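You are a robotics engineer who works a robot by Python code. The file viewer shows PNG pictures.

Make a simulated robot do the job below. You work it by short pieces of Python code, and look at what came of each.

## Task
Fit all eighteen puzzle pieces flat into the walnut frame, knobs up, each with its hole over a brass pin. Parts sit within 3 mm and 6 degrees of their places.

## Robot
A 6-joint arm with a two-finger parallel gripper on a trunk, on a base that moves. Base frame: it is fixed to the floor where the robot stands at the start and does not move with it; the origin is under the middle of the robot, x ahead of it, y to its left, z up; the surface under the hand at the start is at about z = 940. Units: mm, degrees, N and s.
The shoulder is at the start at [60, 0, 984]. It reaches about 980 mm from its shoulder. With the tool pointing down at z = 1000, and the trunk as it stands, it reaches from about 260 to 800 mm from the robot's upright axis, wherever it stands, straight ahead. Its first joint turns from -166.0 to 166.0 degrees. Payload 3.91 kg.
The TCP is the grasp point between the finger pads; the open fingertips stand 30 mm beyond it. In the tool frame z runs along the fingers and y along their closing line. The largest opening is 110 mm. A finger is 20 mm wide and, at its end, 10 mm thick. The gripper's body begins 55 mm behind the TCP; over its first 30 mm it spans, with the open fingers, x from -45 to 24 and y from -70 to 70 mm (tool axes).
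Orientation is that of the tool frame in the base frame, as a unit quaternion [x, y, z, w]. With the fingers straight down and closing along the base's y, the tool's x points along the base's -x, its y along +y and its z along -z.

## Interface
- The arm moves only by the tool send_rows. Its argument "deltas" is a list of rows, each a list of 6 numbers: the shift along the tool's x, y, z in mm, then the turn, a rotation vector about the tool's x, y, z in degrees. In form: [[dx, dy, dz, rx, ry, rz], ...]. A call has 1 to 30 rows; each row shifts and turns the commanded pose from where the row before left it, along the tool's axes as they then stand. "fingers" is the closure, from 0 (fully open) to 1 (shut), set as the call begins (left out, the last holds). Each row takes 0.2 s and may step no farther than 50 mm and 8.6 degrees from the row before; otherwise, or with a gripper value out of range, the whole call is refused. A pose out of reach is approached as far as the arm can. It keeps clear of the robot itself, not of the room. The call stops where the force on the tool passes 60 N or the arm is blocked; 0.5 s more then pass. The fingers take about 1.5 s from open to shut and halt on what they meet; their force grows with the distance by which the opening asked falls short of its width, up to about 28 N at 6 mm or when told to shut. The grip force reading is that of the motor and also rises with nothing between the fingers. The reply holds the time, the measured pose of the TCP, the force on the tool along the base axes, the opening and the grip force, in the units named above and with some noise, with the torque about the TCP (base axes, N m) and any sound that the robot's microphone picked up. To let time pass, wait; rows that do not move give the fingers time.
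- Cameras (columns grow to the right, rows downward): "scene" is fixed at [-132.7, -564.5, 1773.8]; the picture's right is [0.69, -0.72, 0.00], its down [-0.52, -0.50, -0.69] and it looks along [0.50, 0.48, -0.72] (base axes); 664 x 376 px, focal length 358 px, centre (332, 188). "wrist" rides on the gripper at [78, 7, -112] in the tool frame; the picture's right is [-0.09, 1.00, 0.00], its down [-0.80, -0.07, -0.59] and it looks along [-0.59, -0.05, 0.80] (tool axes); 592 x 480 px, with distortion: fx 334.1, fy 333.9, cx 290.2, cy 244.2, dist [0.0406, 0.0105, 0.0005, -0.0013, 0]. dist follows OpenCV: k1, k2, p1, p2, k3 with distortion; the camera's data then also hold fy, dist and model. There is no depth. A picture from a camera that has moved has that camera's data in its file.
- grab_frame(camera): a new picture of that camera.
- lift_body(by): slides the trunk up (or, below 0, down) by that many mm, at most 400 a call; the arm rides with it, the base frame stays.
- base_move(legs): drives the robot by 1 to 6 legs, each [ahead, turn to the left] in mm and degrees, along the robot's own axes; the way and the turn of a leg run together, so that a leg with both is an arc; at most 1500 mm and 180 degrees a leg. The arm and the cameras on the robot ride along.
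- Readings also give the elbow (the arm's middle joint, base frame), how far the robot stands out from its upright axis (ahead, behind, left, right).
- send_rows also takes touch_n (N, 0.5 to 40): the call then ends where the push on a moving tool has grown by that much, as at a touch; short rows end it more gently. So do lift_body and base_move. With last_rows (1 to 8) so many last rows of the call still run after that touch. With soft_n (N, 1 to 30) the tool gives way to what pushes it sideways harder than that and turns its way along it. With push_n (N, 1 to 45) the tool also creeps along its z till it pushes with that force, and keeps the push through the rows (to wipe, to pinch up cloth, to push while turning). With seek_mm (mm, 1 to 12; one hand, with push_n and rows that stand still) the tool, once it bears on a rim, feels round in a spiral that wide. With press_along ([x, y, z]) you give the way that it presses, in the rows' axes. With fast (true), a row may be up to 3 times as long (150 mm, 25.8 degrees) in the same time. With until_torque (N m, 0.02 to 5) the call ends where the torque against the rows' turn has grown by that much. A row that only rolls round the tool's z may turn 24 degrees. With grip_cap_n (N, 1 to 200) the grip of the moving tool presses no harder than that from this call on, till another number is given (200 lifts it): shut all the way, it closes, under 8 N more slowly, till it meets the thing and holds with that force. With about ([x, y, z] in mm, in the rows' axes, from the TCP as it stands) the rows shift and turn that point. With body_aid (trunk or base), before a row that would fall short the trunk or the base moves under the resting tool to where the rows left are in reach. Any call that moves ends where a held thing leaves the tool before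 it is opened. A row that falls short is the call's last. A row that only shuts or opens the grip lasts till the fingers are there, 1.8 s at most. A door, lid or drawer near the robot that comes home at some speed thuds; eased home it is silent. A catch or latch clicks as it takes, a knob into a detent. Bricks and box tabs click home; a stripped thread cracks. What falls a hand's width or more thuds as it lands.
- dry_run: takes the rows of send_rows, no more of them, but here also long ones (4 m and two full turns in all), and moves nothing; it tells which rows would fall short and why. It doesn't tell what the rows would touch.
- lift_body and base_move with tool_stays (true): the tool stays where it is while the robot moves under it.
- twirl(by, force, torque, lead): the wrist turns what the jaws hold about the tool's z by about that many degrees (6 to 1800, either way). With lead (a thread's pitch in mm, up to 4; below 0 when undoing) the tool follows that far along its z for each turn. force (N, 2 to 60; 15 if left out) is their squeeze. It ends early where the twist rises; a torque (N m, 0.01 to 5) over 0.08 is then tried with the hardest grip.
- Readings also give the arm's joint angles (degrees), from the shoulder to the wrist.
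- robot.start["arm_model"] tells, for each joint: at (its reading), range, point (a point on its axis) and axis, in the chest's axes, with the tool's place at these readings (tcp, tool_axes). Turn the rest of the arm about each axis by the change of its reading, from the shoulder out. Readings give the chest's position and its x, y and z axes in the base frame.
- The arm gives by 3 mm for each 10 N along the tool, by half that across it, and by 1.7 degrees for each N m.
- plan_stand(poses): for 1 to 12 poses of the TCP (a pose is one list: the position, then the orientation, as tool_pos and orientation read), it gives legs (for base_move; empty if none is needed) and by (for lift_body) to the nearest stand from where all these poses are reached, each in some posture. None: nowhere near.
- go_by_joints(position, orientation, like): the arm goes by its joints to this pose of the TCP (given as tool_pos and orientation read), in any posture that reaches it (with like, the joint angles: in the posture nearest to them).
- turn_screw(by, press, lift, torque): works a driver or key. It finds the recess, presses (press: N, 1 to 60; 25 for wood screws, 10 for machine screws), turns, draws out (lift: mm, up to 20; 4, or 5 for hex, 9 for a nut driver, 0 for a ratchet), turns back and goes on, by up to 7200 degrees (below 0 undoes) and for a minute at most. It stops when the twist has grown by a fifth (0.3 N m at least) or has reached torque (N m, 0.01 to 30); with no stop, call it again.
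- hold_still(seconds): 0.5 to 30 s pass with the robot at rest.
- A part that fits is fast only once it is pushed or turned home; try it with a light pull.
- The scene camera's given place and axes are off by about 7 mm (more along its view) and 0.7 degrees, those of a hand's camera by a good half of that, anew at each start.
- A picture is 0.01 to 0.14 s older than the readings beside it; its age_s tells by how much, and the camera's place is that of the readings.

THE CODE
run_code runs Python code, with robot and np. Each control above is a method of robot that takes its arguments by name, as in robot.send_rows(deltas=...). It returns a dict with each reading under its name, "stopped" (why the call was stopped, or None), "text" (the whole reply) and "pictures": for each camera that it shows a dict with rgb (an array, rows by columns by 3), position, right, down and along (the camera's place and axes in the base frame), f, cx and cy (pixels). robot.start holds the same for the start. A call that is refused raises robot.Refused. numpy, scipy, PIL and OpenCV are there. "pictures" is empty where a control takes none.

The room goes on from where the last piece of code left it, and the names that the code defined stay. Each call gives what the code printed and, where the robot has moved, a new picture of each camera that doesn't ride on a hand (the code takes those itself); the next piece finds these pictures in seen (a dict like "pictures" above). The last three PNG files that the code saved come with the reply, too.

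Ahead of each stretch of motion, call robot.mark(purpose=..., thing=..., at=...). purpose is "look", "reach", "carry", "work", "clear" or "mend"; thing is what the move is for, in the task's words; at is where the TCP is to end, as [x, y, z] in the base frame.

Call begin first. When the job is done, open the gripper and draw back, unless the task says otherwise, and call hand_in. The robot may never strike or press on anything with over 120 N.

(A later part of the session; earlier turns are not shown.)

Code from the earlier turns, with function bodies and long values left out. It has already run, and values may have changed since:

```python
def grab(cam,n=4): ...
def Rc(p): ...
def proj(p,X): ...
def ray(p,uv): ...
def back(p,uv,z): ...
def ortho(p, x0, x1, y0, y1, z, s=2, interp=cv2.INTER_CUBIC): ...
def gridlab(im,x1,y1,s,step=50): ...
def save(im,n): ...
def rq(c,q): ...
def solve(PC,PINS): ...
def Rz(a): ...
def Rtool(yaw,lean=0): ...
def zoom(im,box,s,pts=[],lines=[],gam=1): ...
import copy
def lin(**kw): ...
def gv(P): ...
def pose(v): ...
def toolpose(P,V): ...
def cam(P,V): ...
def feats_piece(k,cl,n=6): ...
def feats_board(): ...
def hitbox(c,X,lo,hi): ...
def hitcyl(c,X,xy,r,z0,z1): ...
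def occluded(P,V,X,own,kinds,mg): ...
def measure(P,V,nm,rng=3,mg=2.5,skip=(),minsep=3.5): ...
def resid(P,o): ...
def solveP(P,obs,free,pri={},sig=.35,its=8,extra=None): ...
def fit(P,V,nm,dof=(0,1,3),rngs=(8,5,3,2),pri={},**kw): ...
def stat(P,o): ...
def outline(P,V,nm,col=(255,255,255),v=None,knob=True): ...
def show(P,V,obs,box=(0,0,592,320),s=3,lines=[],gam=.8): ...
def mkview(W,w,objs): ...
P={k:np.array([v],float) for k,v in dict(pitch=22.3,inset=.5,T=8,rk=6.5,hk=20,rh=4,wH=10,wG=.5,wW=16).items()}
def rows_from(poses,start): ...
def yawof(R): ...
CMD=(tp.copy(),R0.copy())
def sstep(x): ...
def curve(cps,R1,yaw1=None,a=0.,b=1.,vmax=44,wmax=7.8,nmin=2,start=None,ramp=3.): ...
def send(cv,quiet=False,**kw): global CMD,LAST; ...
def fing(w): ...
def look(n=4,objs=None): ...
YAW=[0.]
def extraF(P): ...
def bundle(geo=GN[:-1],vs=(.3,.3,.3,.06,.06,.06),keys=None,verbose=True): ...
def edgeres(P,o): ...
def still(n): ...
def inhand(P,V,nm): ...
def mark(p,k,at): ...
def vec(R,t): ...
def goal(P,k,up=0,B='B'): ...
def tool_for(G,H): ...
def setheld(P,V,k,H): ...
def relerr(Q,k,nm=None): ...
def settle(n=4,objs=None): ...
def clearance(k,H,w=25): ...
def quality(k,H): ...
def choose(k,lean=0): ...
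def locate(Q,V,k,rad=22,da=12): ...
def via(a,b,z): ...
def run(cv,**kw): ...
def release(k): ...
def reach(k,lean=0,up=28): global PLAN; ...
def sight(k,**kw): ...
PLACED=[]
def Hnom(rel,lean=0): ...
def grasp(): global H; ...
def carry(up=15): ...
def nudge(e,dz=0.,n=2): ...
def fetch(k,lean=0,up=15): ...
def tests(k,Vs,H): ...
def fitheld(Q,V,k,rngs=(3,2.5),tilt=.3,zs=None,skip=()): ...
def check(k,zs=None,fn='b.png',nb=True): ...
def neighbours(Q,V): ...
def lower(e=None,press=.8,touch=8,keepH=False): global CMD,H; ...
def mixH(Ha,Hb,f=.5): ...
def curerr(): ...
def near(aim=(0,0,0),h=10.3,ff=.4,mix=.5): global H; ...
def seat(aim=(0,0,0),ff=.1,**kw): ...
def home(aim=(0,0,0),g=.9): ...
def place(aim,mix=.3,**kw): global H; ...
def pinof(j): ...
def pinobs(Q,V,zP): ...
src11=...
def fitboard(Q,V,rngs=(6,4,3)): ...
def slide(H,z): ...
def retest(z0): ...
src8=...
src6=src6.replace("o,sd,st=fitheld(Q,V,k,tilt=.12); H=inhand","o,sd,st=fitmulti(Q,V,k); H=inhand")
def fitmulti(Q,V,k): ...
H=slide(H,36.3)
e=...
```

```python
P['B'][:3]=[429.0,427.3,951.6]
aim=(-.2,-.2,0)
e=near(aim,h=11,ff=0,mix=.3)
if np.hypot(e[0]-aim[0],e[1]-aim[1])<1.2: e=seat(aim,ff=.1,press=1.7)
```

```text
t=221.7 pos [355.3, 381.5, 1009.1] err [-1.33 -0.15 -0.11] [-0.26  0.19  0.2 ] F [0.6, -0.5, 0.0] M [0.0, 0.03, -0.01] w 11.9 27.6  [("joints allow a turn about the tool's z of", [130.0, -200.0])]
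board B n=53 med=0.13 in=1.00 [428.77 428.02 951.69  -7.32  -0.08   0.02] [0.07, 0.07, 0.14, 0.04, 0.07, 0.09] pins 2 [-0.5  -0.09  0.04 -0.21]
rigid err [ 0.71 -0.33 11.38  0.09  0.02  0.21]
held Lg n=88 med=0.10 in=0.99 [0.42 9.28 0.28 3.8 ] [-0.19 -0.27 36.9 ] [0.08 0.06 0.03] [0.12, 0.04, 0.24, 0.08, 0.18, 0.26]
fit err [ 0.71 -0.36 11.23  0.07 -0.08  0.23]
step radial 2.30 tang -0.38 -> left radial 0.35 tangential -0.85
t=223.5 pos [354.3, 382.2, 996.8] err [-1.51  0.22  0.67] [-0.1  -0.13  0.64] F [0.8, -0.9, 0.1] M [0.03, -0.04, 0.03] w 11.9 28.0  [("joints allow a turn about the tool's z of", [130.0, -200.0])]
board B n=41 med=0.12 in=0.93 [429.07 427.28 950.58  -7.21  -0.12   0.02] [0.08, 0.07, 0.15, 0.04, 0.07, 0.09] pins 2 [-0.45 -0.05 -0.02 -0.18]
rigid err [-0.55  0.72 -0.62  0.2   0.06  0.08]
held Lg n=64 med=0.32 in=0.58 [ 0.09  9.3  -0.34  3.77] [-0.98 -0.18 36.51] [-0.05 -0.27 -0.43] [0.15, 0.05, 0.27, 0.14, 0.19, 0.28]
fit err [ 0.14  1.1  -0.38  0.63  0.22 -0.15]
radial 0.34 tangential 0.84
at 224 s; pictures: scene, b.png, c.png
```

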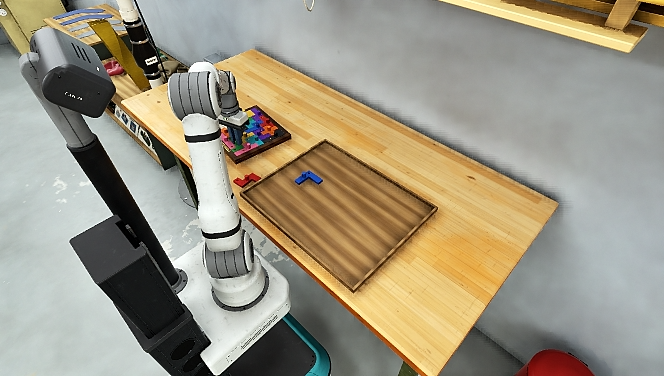

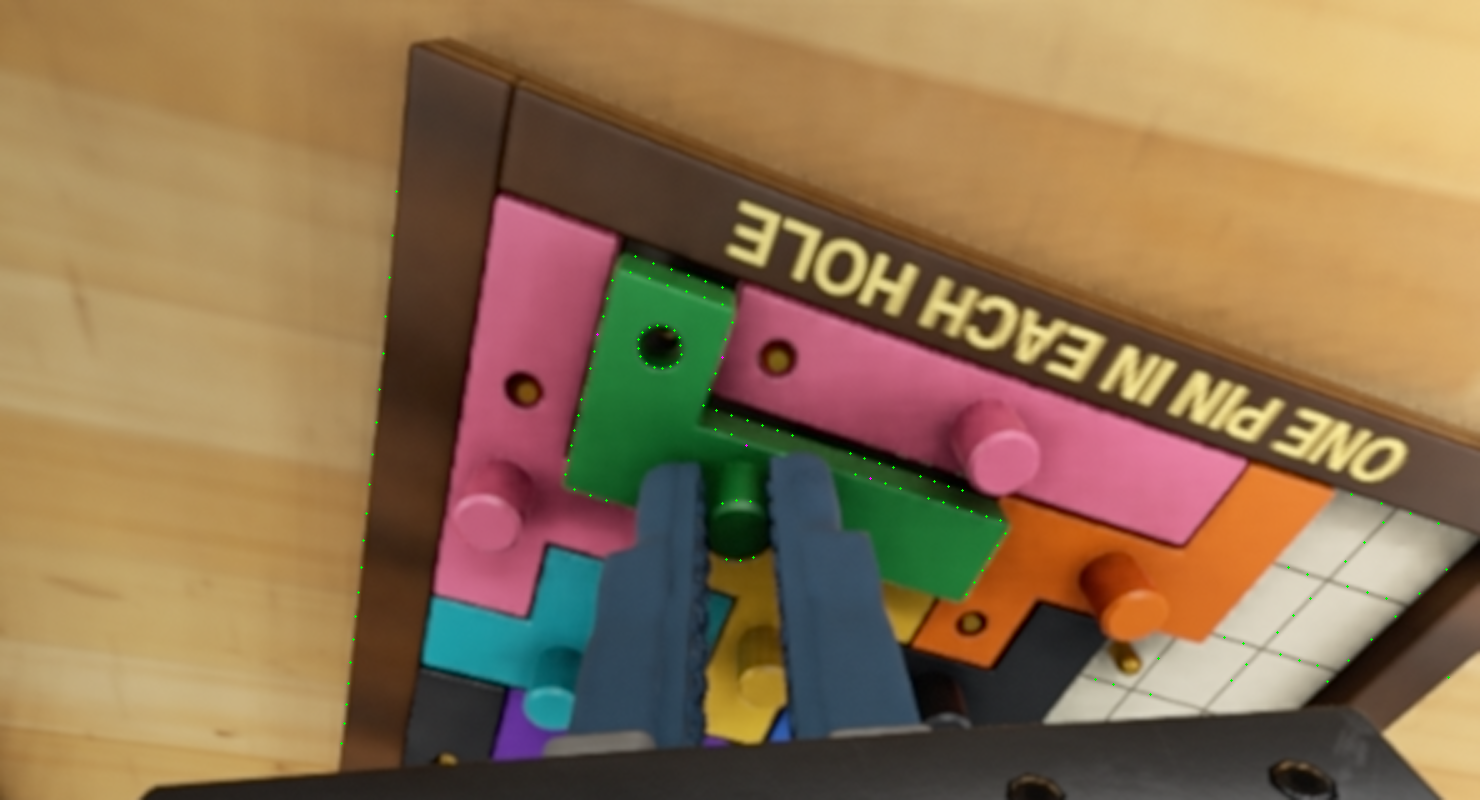

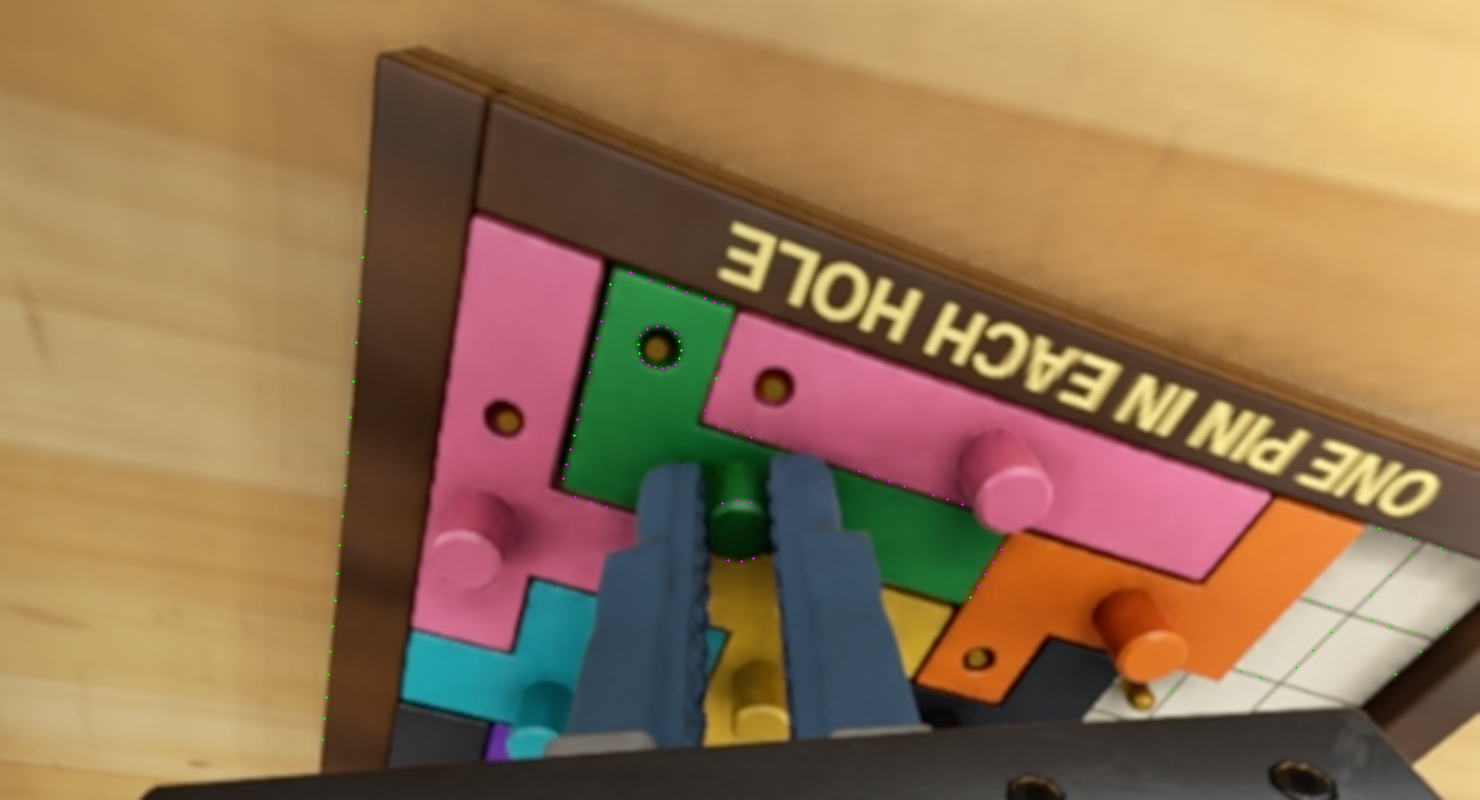

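```python
P['B'][:3]=[428.6,426.8,951.4]
src6=src6.replace("a=30/L,b=1-30/L","a=38/L,b=1-32/L"); exec(src6); exec(src8); exec(src11)
release('Lg'); e=fetch('Zr',up=14.5)
```

```text
t=224.3 pos [354.4, 382.3, 996.5] err [-1.41  0.32  0.37] [0.11 0.02 0.53] F [-0.2, -0.4, -0.5] M [-0.02, 0.03, -0.02] w 23.8 0.1  [('mean force', [0.01, -0.25, 0.15]), ("joints allow a turn about the tool's z of", [130.0, -200.0])]
Zr yaw pick/place, clearance, quality [ 25.   190.45  12.41   0.24]
t=226.6 pos [276.0, 224.6, 1009.3] err [-0.73  1.51  0.26] [-0.09 -0.14  0.07] F [0.2, 0.7, 0.3] M [-0.02, -0.03, -0.02] w 23.8 0.0  [("joints allow a turn about the tool's z of", [150.0, -190.0])]
seen Zr n=115 med=0.22 in=0.83 [0.66 9.71 0.1  3.75] [278.25 223.05 944.63   7.25] shift [ 0.98 -0.3   0.29  0.01] [0.13, 0.07, 0.36, 0.1, 0.01, 0.01]
t=227.7 pos [277.4, 223.1, 982.3] err [-0.31  0.31  0.97] [-0.2  -0.16  0.07] F [0.5, 0.1, 0.2] M [0.01, 0.0, -0.04] w 23.8 0.1  [("joints allow a turn about the tool's z of", [150.0, -190.0])]
t=228.5 pos [277.3, 222.8, 982.4] err [-0.41  0.01  1.07] [ 0.05 -0.22  0.43] F [0.0, 0.3, -0.3] M [0.0, -0.01, -0.01] w 12.1 28.1  [('mean force', [0.03, -0.27, -0.02]), ("joints allow a turn about the tool's z of", [150.0, -190.0])]
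  try Zr n=76 med=0.12 in=0.92 [0.6  9.58 0.16 3.77] [-1.   -0.27 35.27]
  try Zr n=76 med=0.13 in=0.92 [0.58 9.58 0.16 3.77] [-1.05 -0.27 35.35]
  try Zr n=76 med=0.13 in=0.92 [0.57 9.58 0.17 3.77] [-1.09 -0.26 35.45]
held Zr n=76 med=0.12 in=0.92 [0.6  9.58 0.16 3.77] [-1.   -0.27 35.27] moved [ 0.6  -0.08  1.43  0.08 -0.01  0.01] [0.14, 0.09, 0.32, 0.11, 0.12, 0.11]
t=234.3 pos [370.5, 510.1, 1012.2] err [-3.36 -1.53  1.73] [ 0.35 -0.08  0.16] F [0.3, 0.1, -1.2] M [-0.01, -0.03, 0.0] w 12.1 28.3  [('mean force', [0.17, 0.28, -1.02]), ("joints allow a turn about the tool's z of", [300.0, -40.0])]
board B n=44 med=0.17 in=0.82 [428.41 428.48 950.83  -7.38   0.05  -0.02] [0.09, 0.05, 0.2, 0.06, 0.09, 0.09] pins 3 [-0.21  0.14  0.02  0.01 -0.66 -0.34]
rigid err [ 0.37 -1.39 15.01  0.3   0.42 -0.28]
held Zr n=76 med=0.16 in=0.82 [0.26 9.29 0.87 3.85] [-1.26 -0.25 35.04] [-0.04  0.2  -0.43] [0.13, 0.06, 0.25, 0.14, 0.27, 0.25]
fit err [ 0.14 -1.49 15.23  0.73  0.45 -0.48]
    Fc n=53 med=0.11 in=0.83 [-0.36 -0.24  0.09] [0.05, 0.05, 0.13]
    Fk n=72 med=0.30 in=0.67 [-0.53 -0.17 -0.31] [0.04, 0.04, 0.09]
    Nb n=25 med=0.10 in=1.00 [-0.6  -0.21 -0.68] [0.06, 0.13, 0.19]
    W n=40 med=0.16 in=0.88 [-0.3  -0.14  0.05] [0.06, 0.06, 0.16]
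    Ty n=70 med=0.10 in=0.97 [-0.49 -0.53  0.25] [0.04, 0.04, 0.07]
    Yp n=25 med=0.35 in=0.84 [0.24 0.57 1.96] [0.12, 0.09, 0.22]
    I n=53 med=0.13 in=0.96 [-0.69 -0.27  0.22] [0.05, 0.11, 0.11]
    Zo n=49 med=0.08 in=1.00 [-0.47 -0.33  0.31] [0.08, 0.06, 0.18]
    Lg n=64 med=0.31 in=0.61 [0.88 1.01 0.19] [0.05, 0.07, 0.09]
at 234 s; pictures: scene, a.png, b.png
```

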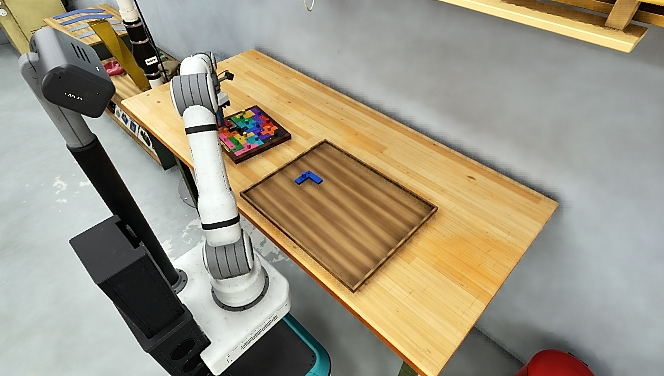

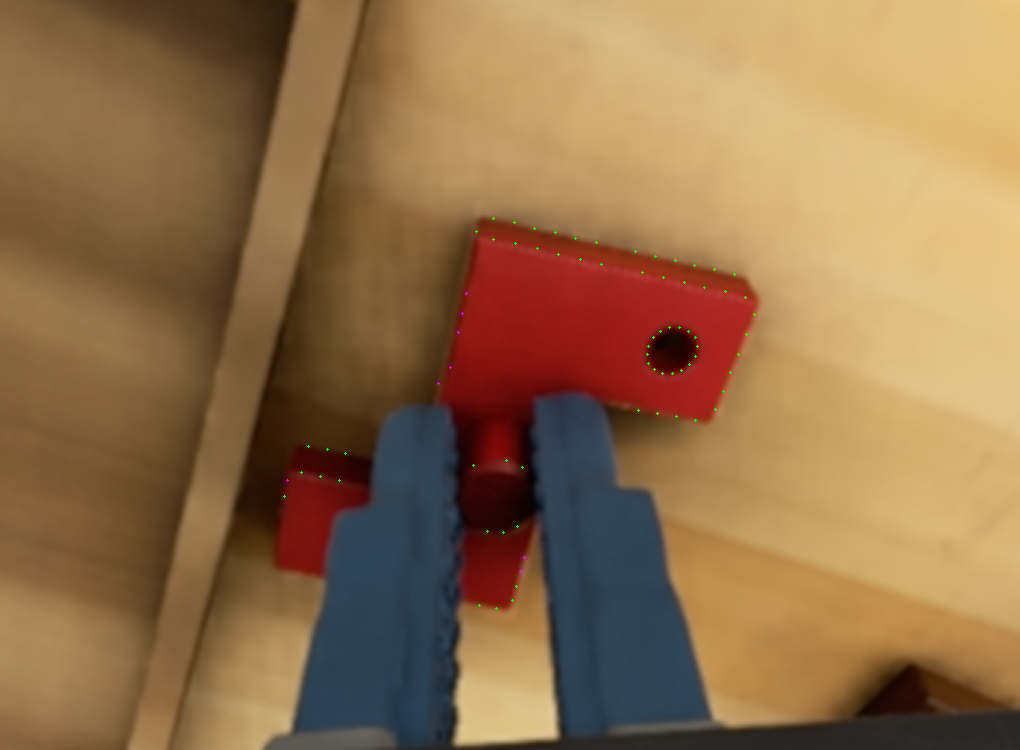

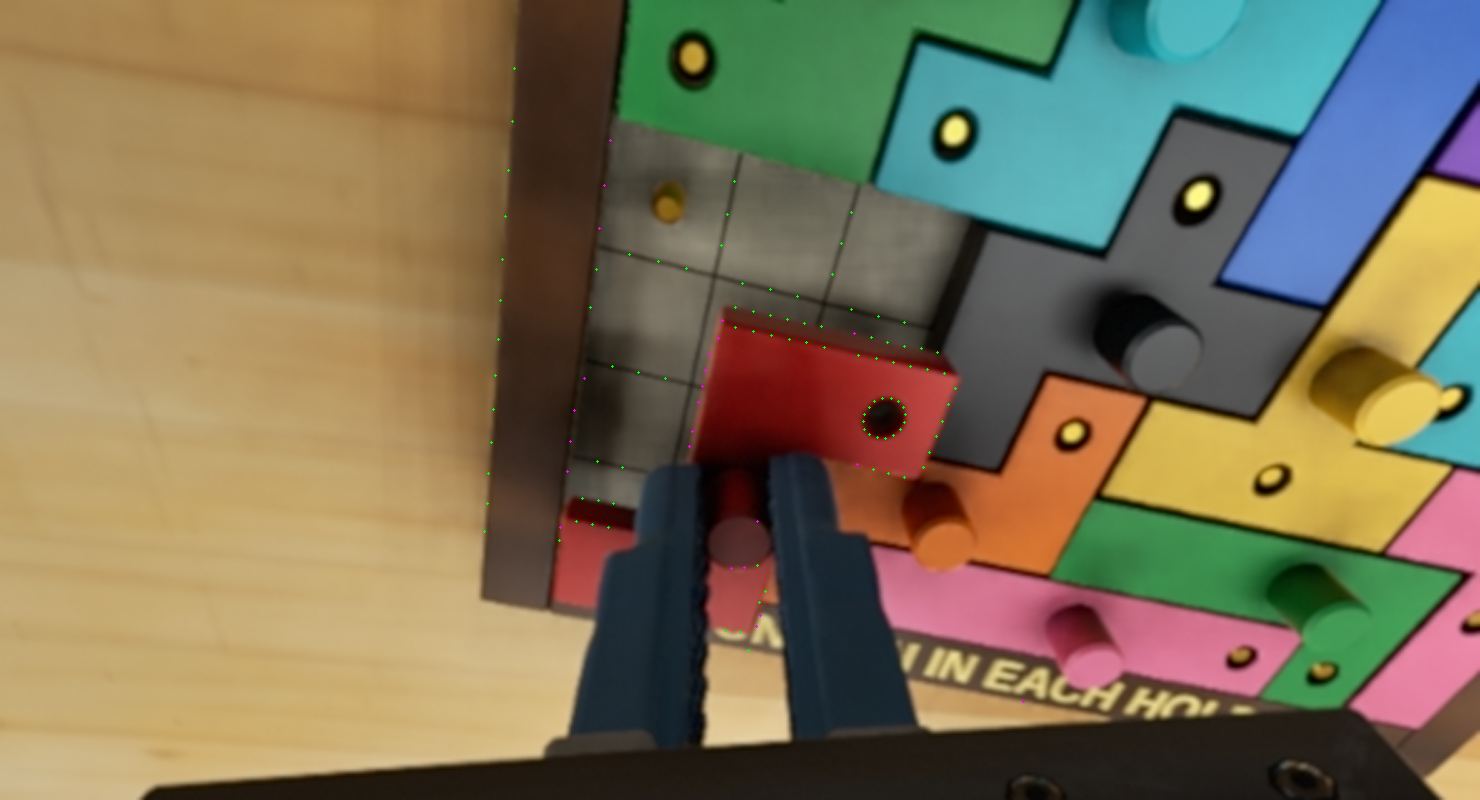

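```python
def place(aim,mix=.3,**kw):
    global H
    if mix: H=mixH(H,inhand(PLAN['Q'],PLAN['V'],PLAN['k']),mix)
    return seat(aim,ff=.1,press=1.7,**kw)
e=place((0,-.2,0),mix=.3)
```

```text
t=235.9 pos [371.2, 512.3, 994.9] err [-2.58 -0.66  1.2 ] [0.11 0.01 0.47] F [0.4, -0.7, 2.6] M [-0.01, 0.07, 0.01] w 12.1 28.0  [("joints allow a turn about the tool's z of", [300.0, -40.0])]
board B n=37 med=0.18 in=0.81 [427.88 427.9  950.03  -7.37   0.03  -0.04] [0.09, 0.04, 0.18, 0.05, 0.09, 0.09] pins 3 [-0.1  -0.06 -0.08  0.14 -0.74 -0.36]
rigid err [ 0.51  0.32 -0.85  0.15  0.12 -0.33]
held Zr n=55 med=0.07 in=0.91 [0.5  9.3  0.3  3.87] [-1.35 -0.25 35.07] [ 0.03 -0.06 -0.01] [0.14, 0.07, 0.25, 0.15, 0.28, 0.24]
fit err [ 0.25  0.22 -0.72  0.17  0.13 -0.27]
radial 0.50 tangential -0.33
at 236 s; pictures: scene, c.png
```

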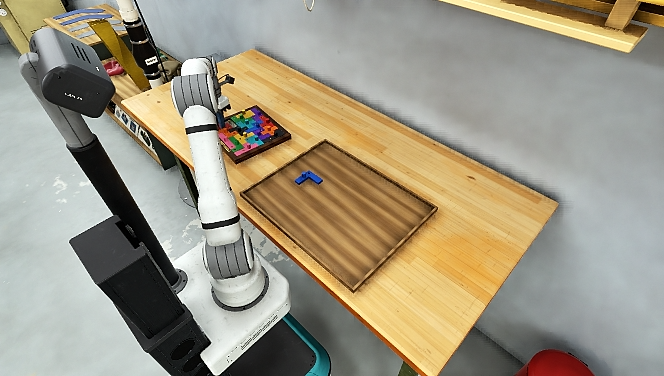

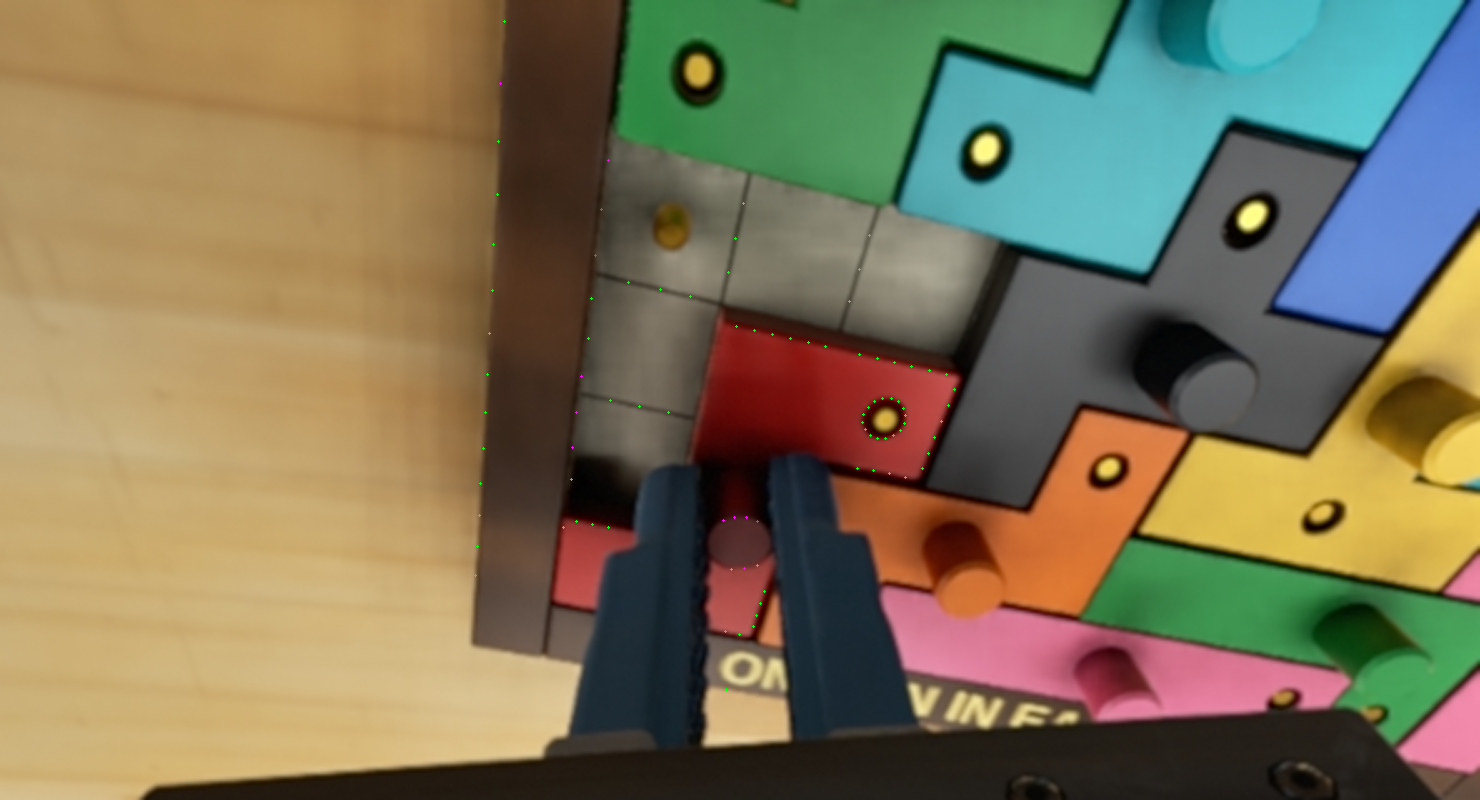

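```python
_=nudge([.8,.6,.1],dz=1.1,n=3); e=PLAN['er']
if abs(e[2])<1.2:
    release('Zr'); P['B'][:3]=[428.3,427.6,951.0]; e=fetch('V',up=14.5)
```

```text
t=236.8 pos [370.8, 511.9, 994.9] err [-2.11 -0.56  0.1 ] [ 0.12 -0.1   0.57] F [0.9, 0.1, 2.9] M [0.02, 0.05, -0.01] w 12.1 27.8  [('mean force', [0.57, 0.68, 2.68]), ("joints allow a turn about the tool's z of", [300.0, -40.0])]
[-58.7, 31.5, 0.0, 80.6, 0.0, 67.7, -132.1]
board B n=37 med=0.20 in=0.89 [427.34 427.8  951.02  -7.39   0.05  -0.02] [0.09, 0.04, 0.18, 0.05, 0.09, 0.09] pins 3 [-0.12 -0.03 -0.07  0.14 -0.74 -0.3 ]
rigid err [ 0.22 -0.12 -0.78  0.18  0.12 -0.37]
held Zr n=55 med=0.09 in=0.91 [0.52 9.3  0.27 3.85] [-1.35 -0.26 35.1 ] [ 0.04 -0.05  0.01] [0.13, 0.06, 0.25, 0.15, 0.27, 0.24]
fit err [-0.04 -0.21 -0.68  0.18  0.15 -0.32]
t=237.6 pos [371.7, 511.9, 994.5] err [-1.21 -0.56 -0.3 ] [0.11 0.01 0.57] F [-0.8, 0.6, 0.2] M [-0.04, 0.0, 0.02] w 23.6 0.0  [('mean force', [0.29, 0.18, 1.23]), ("joints allow a turn about the tool's z of", [300.0, -40.0])]
V yaw pick/place, clearance, quality [85.   77.05  7.    0.17]
t=241.7 pos [412.2, 92.1, 1015.4] err [ 1.51 -1.56 -0.09] [ 0.24 -0.09  0.22] F [-0.4, -0.4, 0.0] M [0.03, -0.04, 0.0] w 23.6 0.1  [("joints allow a turn about the tool's z of", [240.0, -100.0])]
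seen V n=97 med=0.15 in=0.91 [0.25 9.25 0.27 3.74] [409.94  96.58 951.37  -0.06] shift [-0.81  2.32  0.59 -0.71] [0.07, 0.17, 0.39, 0.1, 0.01, 0.01]
t=242.9 pos [410.0, 96.4, 988.4] err [0.11 0.42 0.33] [ 0.08 -0.08  0.22] F [-0.4, -0.4, -1.0] M [-0.01, 0.01, 0.01] w 23.6 0.0  [("joints allow a turn about the tool's z of", [240.0, -100.0])]
t=243.7 pos [410.9, 94.8, 989.9] err [ 1.01 -1.18  1.83] [ 0.23 -0.25  0.22] F [0.4, 0.5, 0.5] M [0.02, -0.01, 0.04] w 11.8 28.1  [('mean force', [-0.29, 0.21, 0.39]), ("joints allow a turn about the tool's z of", [240.0, -100.0])]
  try V n=90 med=0.13 in=0.97 [0.37 9.2  0.33 3.8 ] [ 0.28 -0.13 36.9 ]
  try V n=90 med=0.13 in=0.97 [0.36 9.18 0.34 3.8 ] [ 0.27 -0.13 36.93]
  try V n=90 med=0.14 in=0.97 [0.35 9.16 0.35 3.8 ] [ 0.26 -0.14 36.97]
held V n=90 med=0.13 in=0.97 [0.37 9.2  0.33 3.8 ] [ 0.28 -0.13 36.9 ] moved [ 0.18 -0.79 -0.2   0.09  0.02  0.03] [0.05, 0.09, 0.22, 0.07, 0.12, 0.11]
t=247.4 pos [393.4, 533.1, 1010.5] err [-3.72  1.23 -1.2 ] [-0.07  0.09  0.35] F [-0.2, 0.4, -0.4] M [0.01, -0.01, 0.01] w 11.8 27.6  [('mean force', [-0.33, 0.34, -0.54]), ("joints allow a turn about the tool's z of", [190.0, -150.0])]
board B n=25 med=0.10 in=1.00 [430.44 427.46 952.06  -7.25   0.03   0.08] [0.1, 0.07, 0.18, 0.06, 0.09, 0.08] pins 4 [ 0.14 -0.11 -0.3  -0.07  0.33  0.11  0.16  0.11]
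rigid err [-2.12 -0.16 13.34  0.37 -0.27  0.22]
held V n=89 med=0.12 in=0.90 [0.21 9.   0.39 3.79] [ 0.2  -0.21 36.77] [ 0.01 -0.2  -0.09] [0.05, 0.07, 0.19, 0.09, 0.25, 0.23]
fit err [-2.03 -0.08 13.47  0.46 -0.08  0.19]
    Fc n=67 med=0.29 in=0.99 [-0.2   0.15 -0.16] [0.04, 0.03, 0.07]
    Np n=61 med=0.21 in=0.90 [-0.04  0.69  0.61] [0.04, 0.06, 0.09]
    W n=69 med=0.16 in=1.00 [ 0.    0.07 -0.16] [0.04, 0.03, 0.07]
    Py n=64 med=0.27 in=1.00 [0.37 0.29 0.23] [0.05, 0.04, 0.1]
    Zo n=39 med=0.14 in=1.00 [-0.62 -0.03  0.35] [0.05, 0.05, 0.13]
    Zr n=58 med=0.13 in=1.00 [0.21 0.2  0.17] [0.05, 0.03, 0.08]
at 247 s; pictures: scene, a.png, b.png
```

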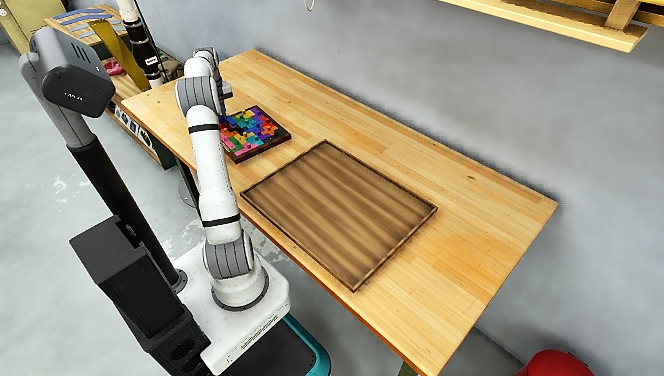

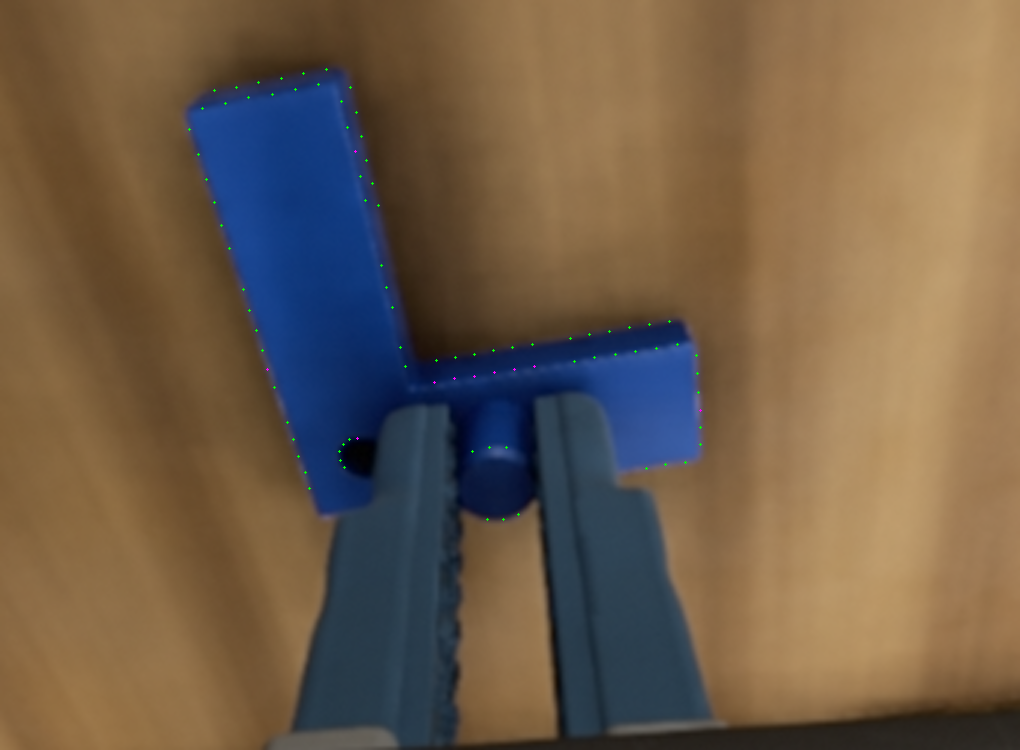

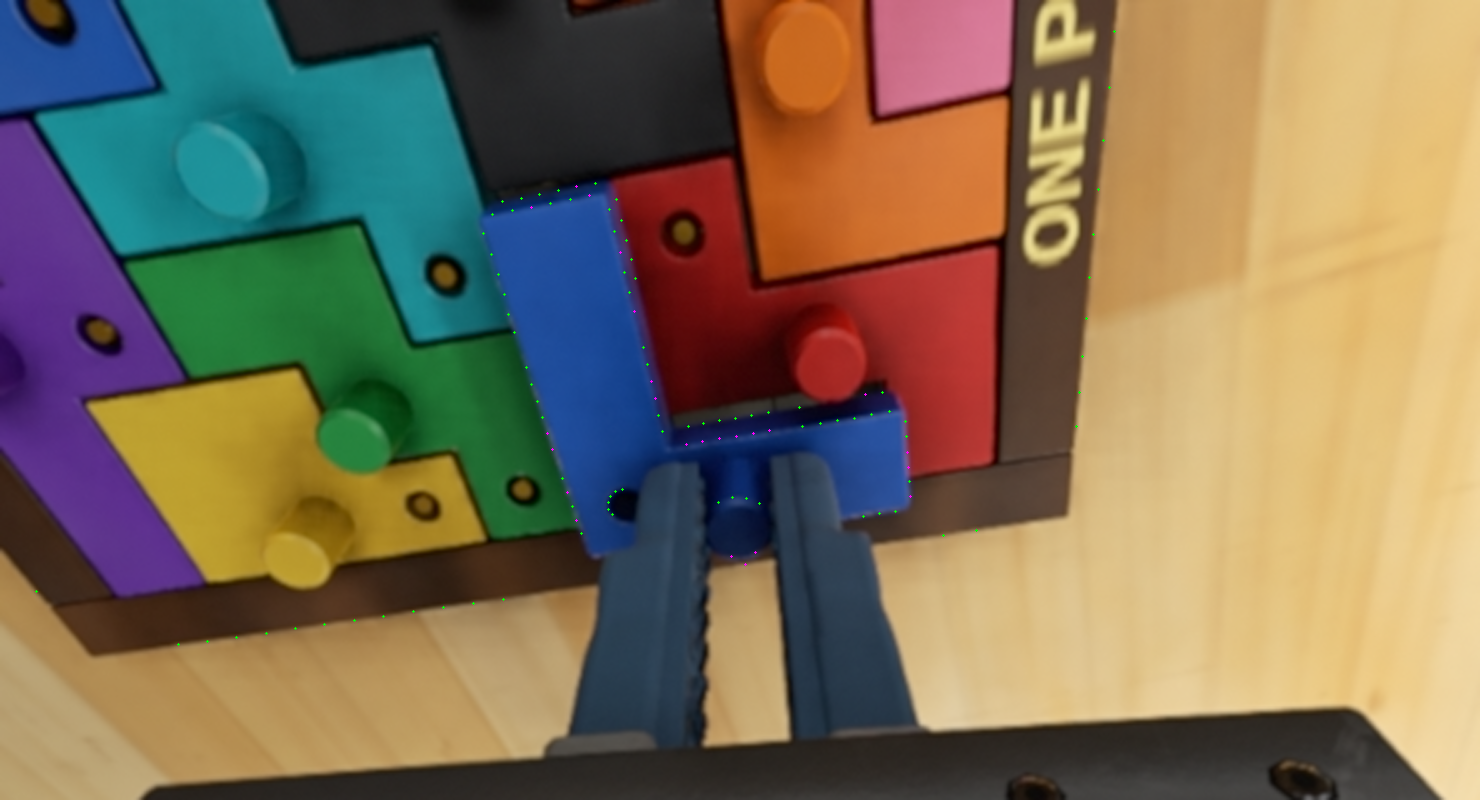

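```python
P['B'][:3]=[429.8,427.5,951.6]
aim=(.05,.05,0)
e=near(aim,h=11,ff=0,mix=.3)
if np.hypot(e[0]-aim[0],e[1]-aim[1])<1.4:
    aim2=np.array(aim)+.3*(e[[0,1,3]]-aim)
    e=seat(aim2,ff=0,press=1.7)
```

```text
t=248.4 pos [396.6, 531.5, 1007.6] err [-2.67 -0.28 -1.72] [0.02 0.16 0.33] F [0.3, 0.6, -0.9] M [-0.01, -0.02, -0.03] w 11.8 27.9  [("joints allow a turn about the tool's z of", [190.0, -150.0])]
board B n=28 med=0.09 in=1.00 [429.86 428.29 951.85  -7.32   0.01   0.13] [0.1, 0.07, 0.18, 0.06, 0.09, 0.07] pins 4 [ 0.17 -0.09 -0.28  0.02  0.24 -0.03  0.18 -0.01]
rigid err [ 0.52 -0.79 11.22 -0.08 -0.24  0.27]
held V n=88 med=0.16 in=0.91 [0.26 9.26 0.4  3.77] [ 0.19 -0.2  36.83] [-0.04 -0.22 -0.05] [0.05, 0.08, 0.19, 0.1, 0.26, 0.24]
fit err [ 0.58 -0.73 11.25 -0.03 -0.02  0.29]
step radial 1.08 tang -1.86 -> left radial -0.56 tangential -0.79
t=250.1 pos [394.9, 532.0, 996.9] err [-4.12 -0.41  0.5 ] [0.   0.   0.27] F [0.5, -0.9, 1.8] M [-0.05, -0.06, -0.01] w 11.8 28.0  [("joints allow a turn about the tool's z of", [190.0, -150.0])]
board B n=26 med=0.17 in=1.00 [430.04 428.15 950.47  -7.35   0.06   0.07] [0.1, 0.06, 0.16, 0.06, 0.09, 0.07] pins 4 [-0.09  0.24 -0.3   0.08  0.39 -0.01  0.21 -0.03]
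rigid err [ 0.12  0.05 -0.38 -0.17 -0.06  0.1 ]
held V n=64 med=0.09 in=0.98 [0.41 9.3  0.55 3.74] [ 0.29 -0.18 37.  ] [-0.19 -0.09  0.09] [0.06, 0.11, 0.23, 0.13, 0.28, 0.23]
fit err [ 0.14  0.02 -0.52 -0.25  0.05  0.28]
radial 0.09 tangential -0.09
at 250 s; pictures: scene, b.png, c.png
```

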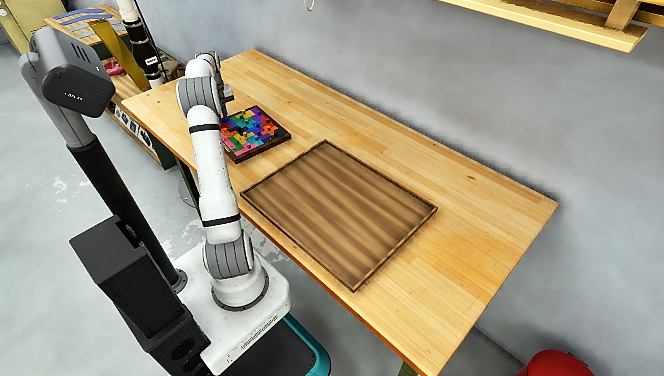

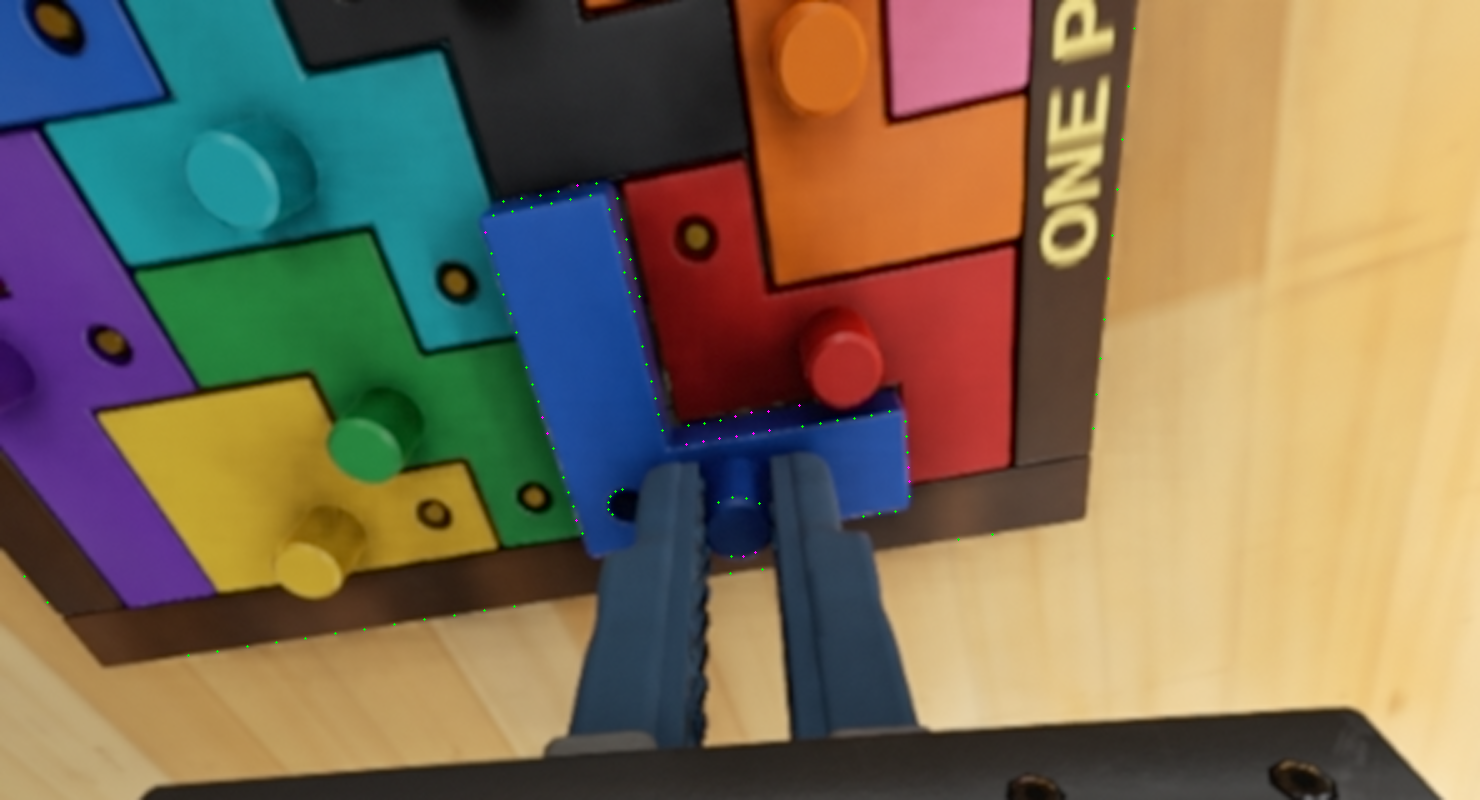

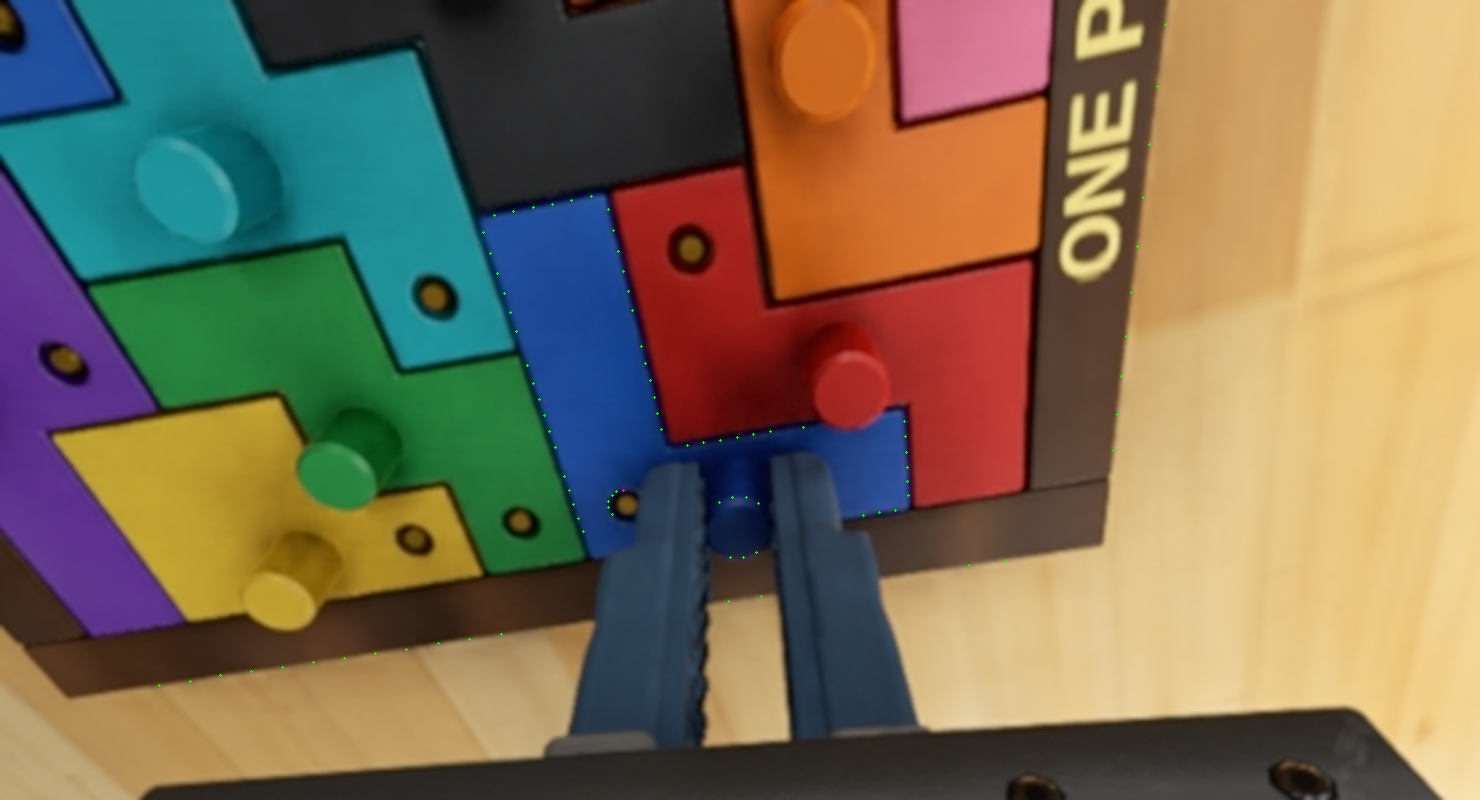

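```python
release('V'); a=CMD[0].copy(); tg=np.array([412,345,1170.])
robot.mark(purpose='clear',thing='blue V puzzle piece',at=[float(x) for x in tg])
ps,y=curve([a+[0,0,45],a+[0,0,130],tg],CMD[1],YAW[0])
n=[i for i,p in enumerate(ps) if p[0][2]>a[2]+24][0]+1
run((ps[:n],y)); run((ps[n:],y),fingers=0.)
V=settle(8); Q=copy.deepcopy(P); ob=fitboard(Q,V)
for j in PLACED:
    Q2=copy.deepcopy(Q); Q2[j][2]-=.4; o,sd=fit(Q2,V,j,rngs=(2.5,2),skip=('bot','thin'),mg=0)
    print(j,relerr(Q2,j)[[0,1,3]] if o else None)
save(zoom(V['rgb'],(110,0,500,320),4),'a.png')
cm=cam(Q,V); cm['rgb']=V['rgb']; save(ortho(cm,290,570,280,580,Q['B'][2]+9,4),'b.png')
```

```text
t=250.9 pos [396.5, 531.8, 997.2] err [-2.52 -0.61  0.8 ] [0.   0.   0.11] F [0.8, -0.1, -0.3] M [0.0, 0.0, 0.03] w 23.8 0.2  [('mean force', [0.32, -0.11, 0.88]), ("joints allow a turn about the tool's z of", [190.0, -150.0])]
t=251.8 pos [397.4, 533.0, 1024.3] err [-1.62  0.59 -1.11] [0.   0.   0.11] F [0.2, 0.6, 0.0] M [-0.01, -0.03, -0.02] w 23.8 0.1  [("joints allow a turn about the tool's z of", [190.0, -150.0])]
t=253.9 pos [411.5, 344.2, 1169.6] err [-0.5 -0.8 -0.4] [ 0.14 -0.18  0.18] F [-0.8, 0.0, -0.1] M [-0.01, -0.03, -0.01] w 109.4 0.1  [("joints allow a turn about the tool's z of", [200.0, -130.0])]
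board B n=77 med=0.11 in=1.00 [427.79 428.72 951.23  -7.37  -0.06   0.04] [0.07, 0.13, 0.21, 0.05, 0.07, 0.09] pins 10 [-0.12  0.04  0.09 -0.   -0.03 -0.09 -0.14 -0.   -0.16  0.06  0.12  0.03  0.11  0.04  0.15 -0.17  0.12 -0.08 -0.06 -0.23]
Fc [-0.82 -0.    0.06]
X [-0.99 -0.19  0.94]
Fk [-0.85  0.55  0.07]
Lk [1.11 1.18 0.42]
U [ 0.11 -0.8   0.92]
Nb [-0.57  0.43 -0.79]
Yr [-1.28  0.07 -0.89]
Np [-0.22  0.76  0.69]
W [ 1.28 -0.8   0.14]
Py [0.13 0.43 0.2 ]
Ty [-0.57 -0.18  0.29]
Pc [-1.1   1.25  0.68]
Yp [-0.63 -0.4  -0.1 ]
I [-0.69 -0.13  0.1 ]
Zo [-1.73 -0.51 -0.92]
Lg [-1.5   1.47  1.07]
Zr [ 0.51 -0.26  0.88]
V [-0.8   0.05  0.45]
at 254 s; pictures: scene, a.png, b.png
```

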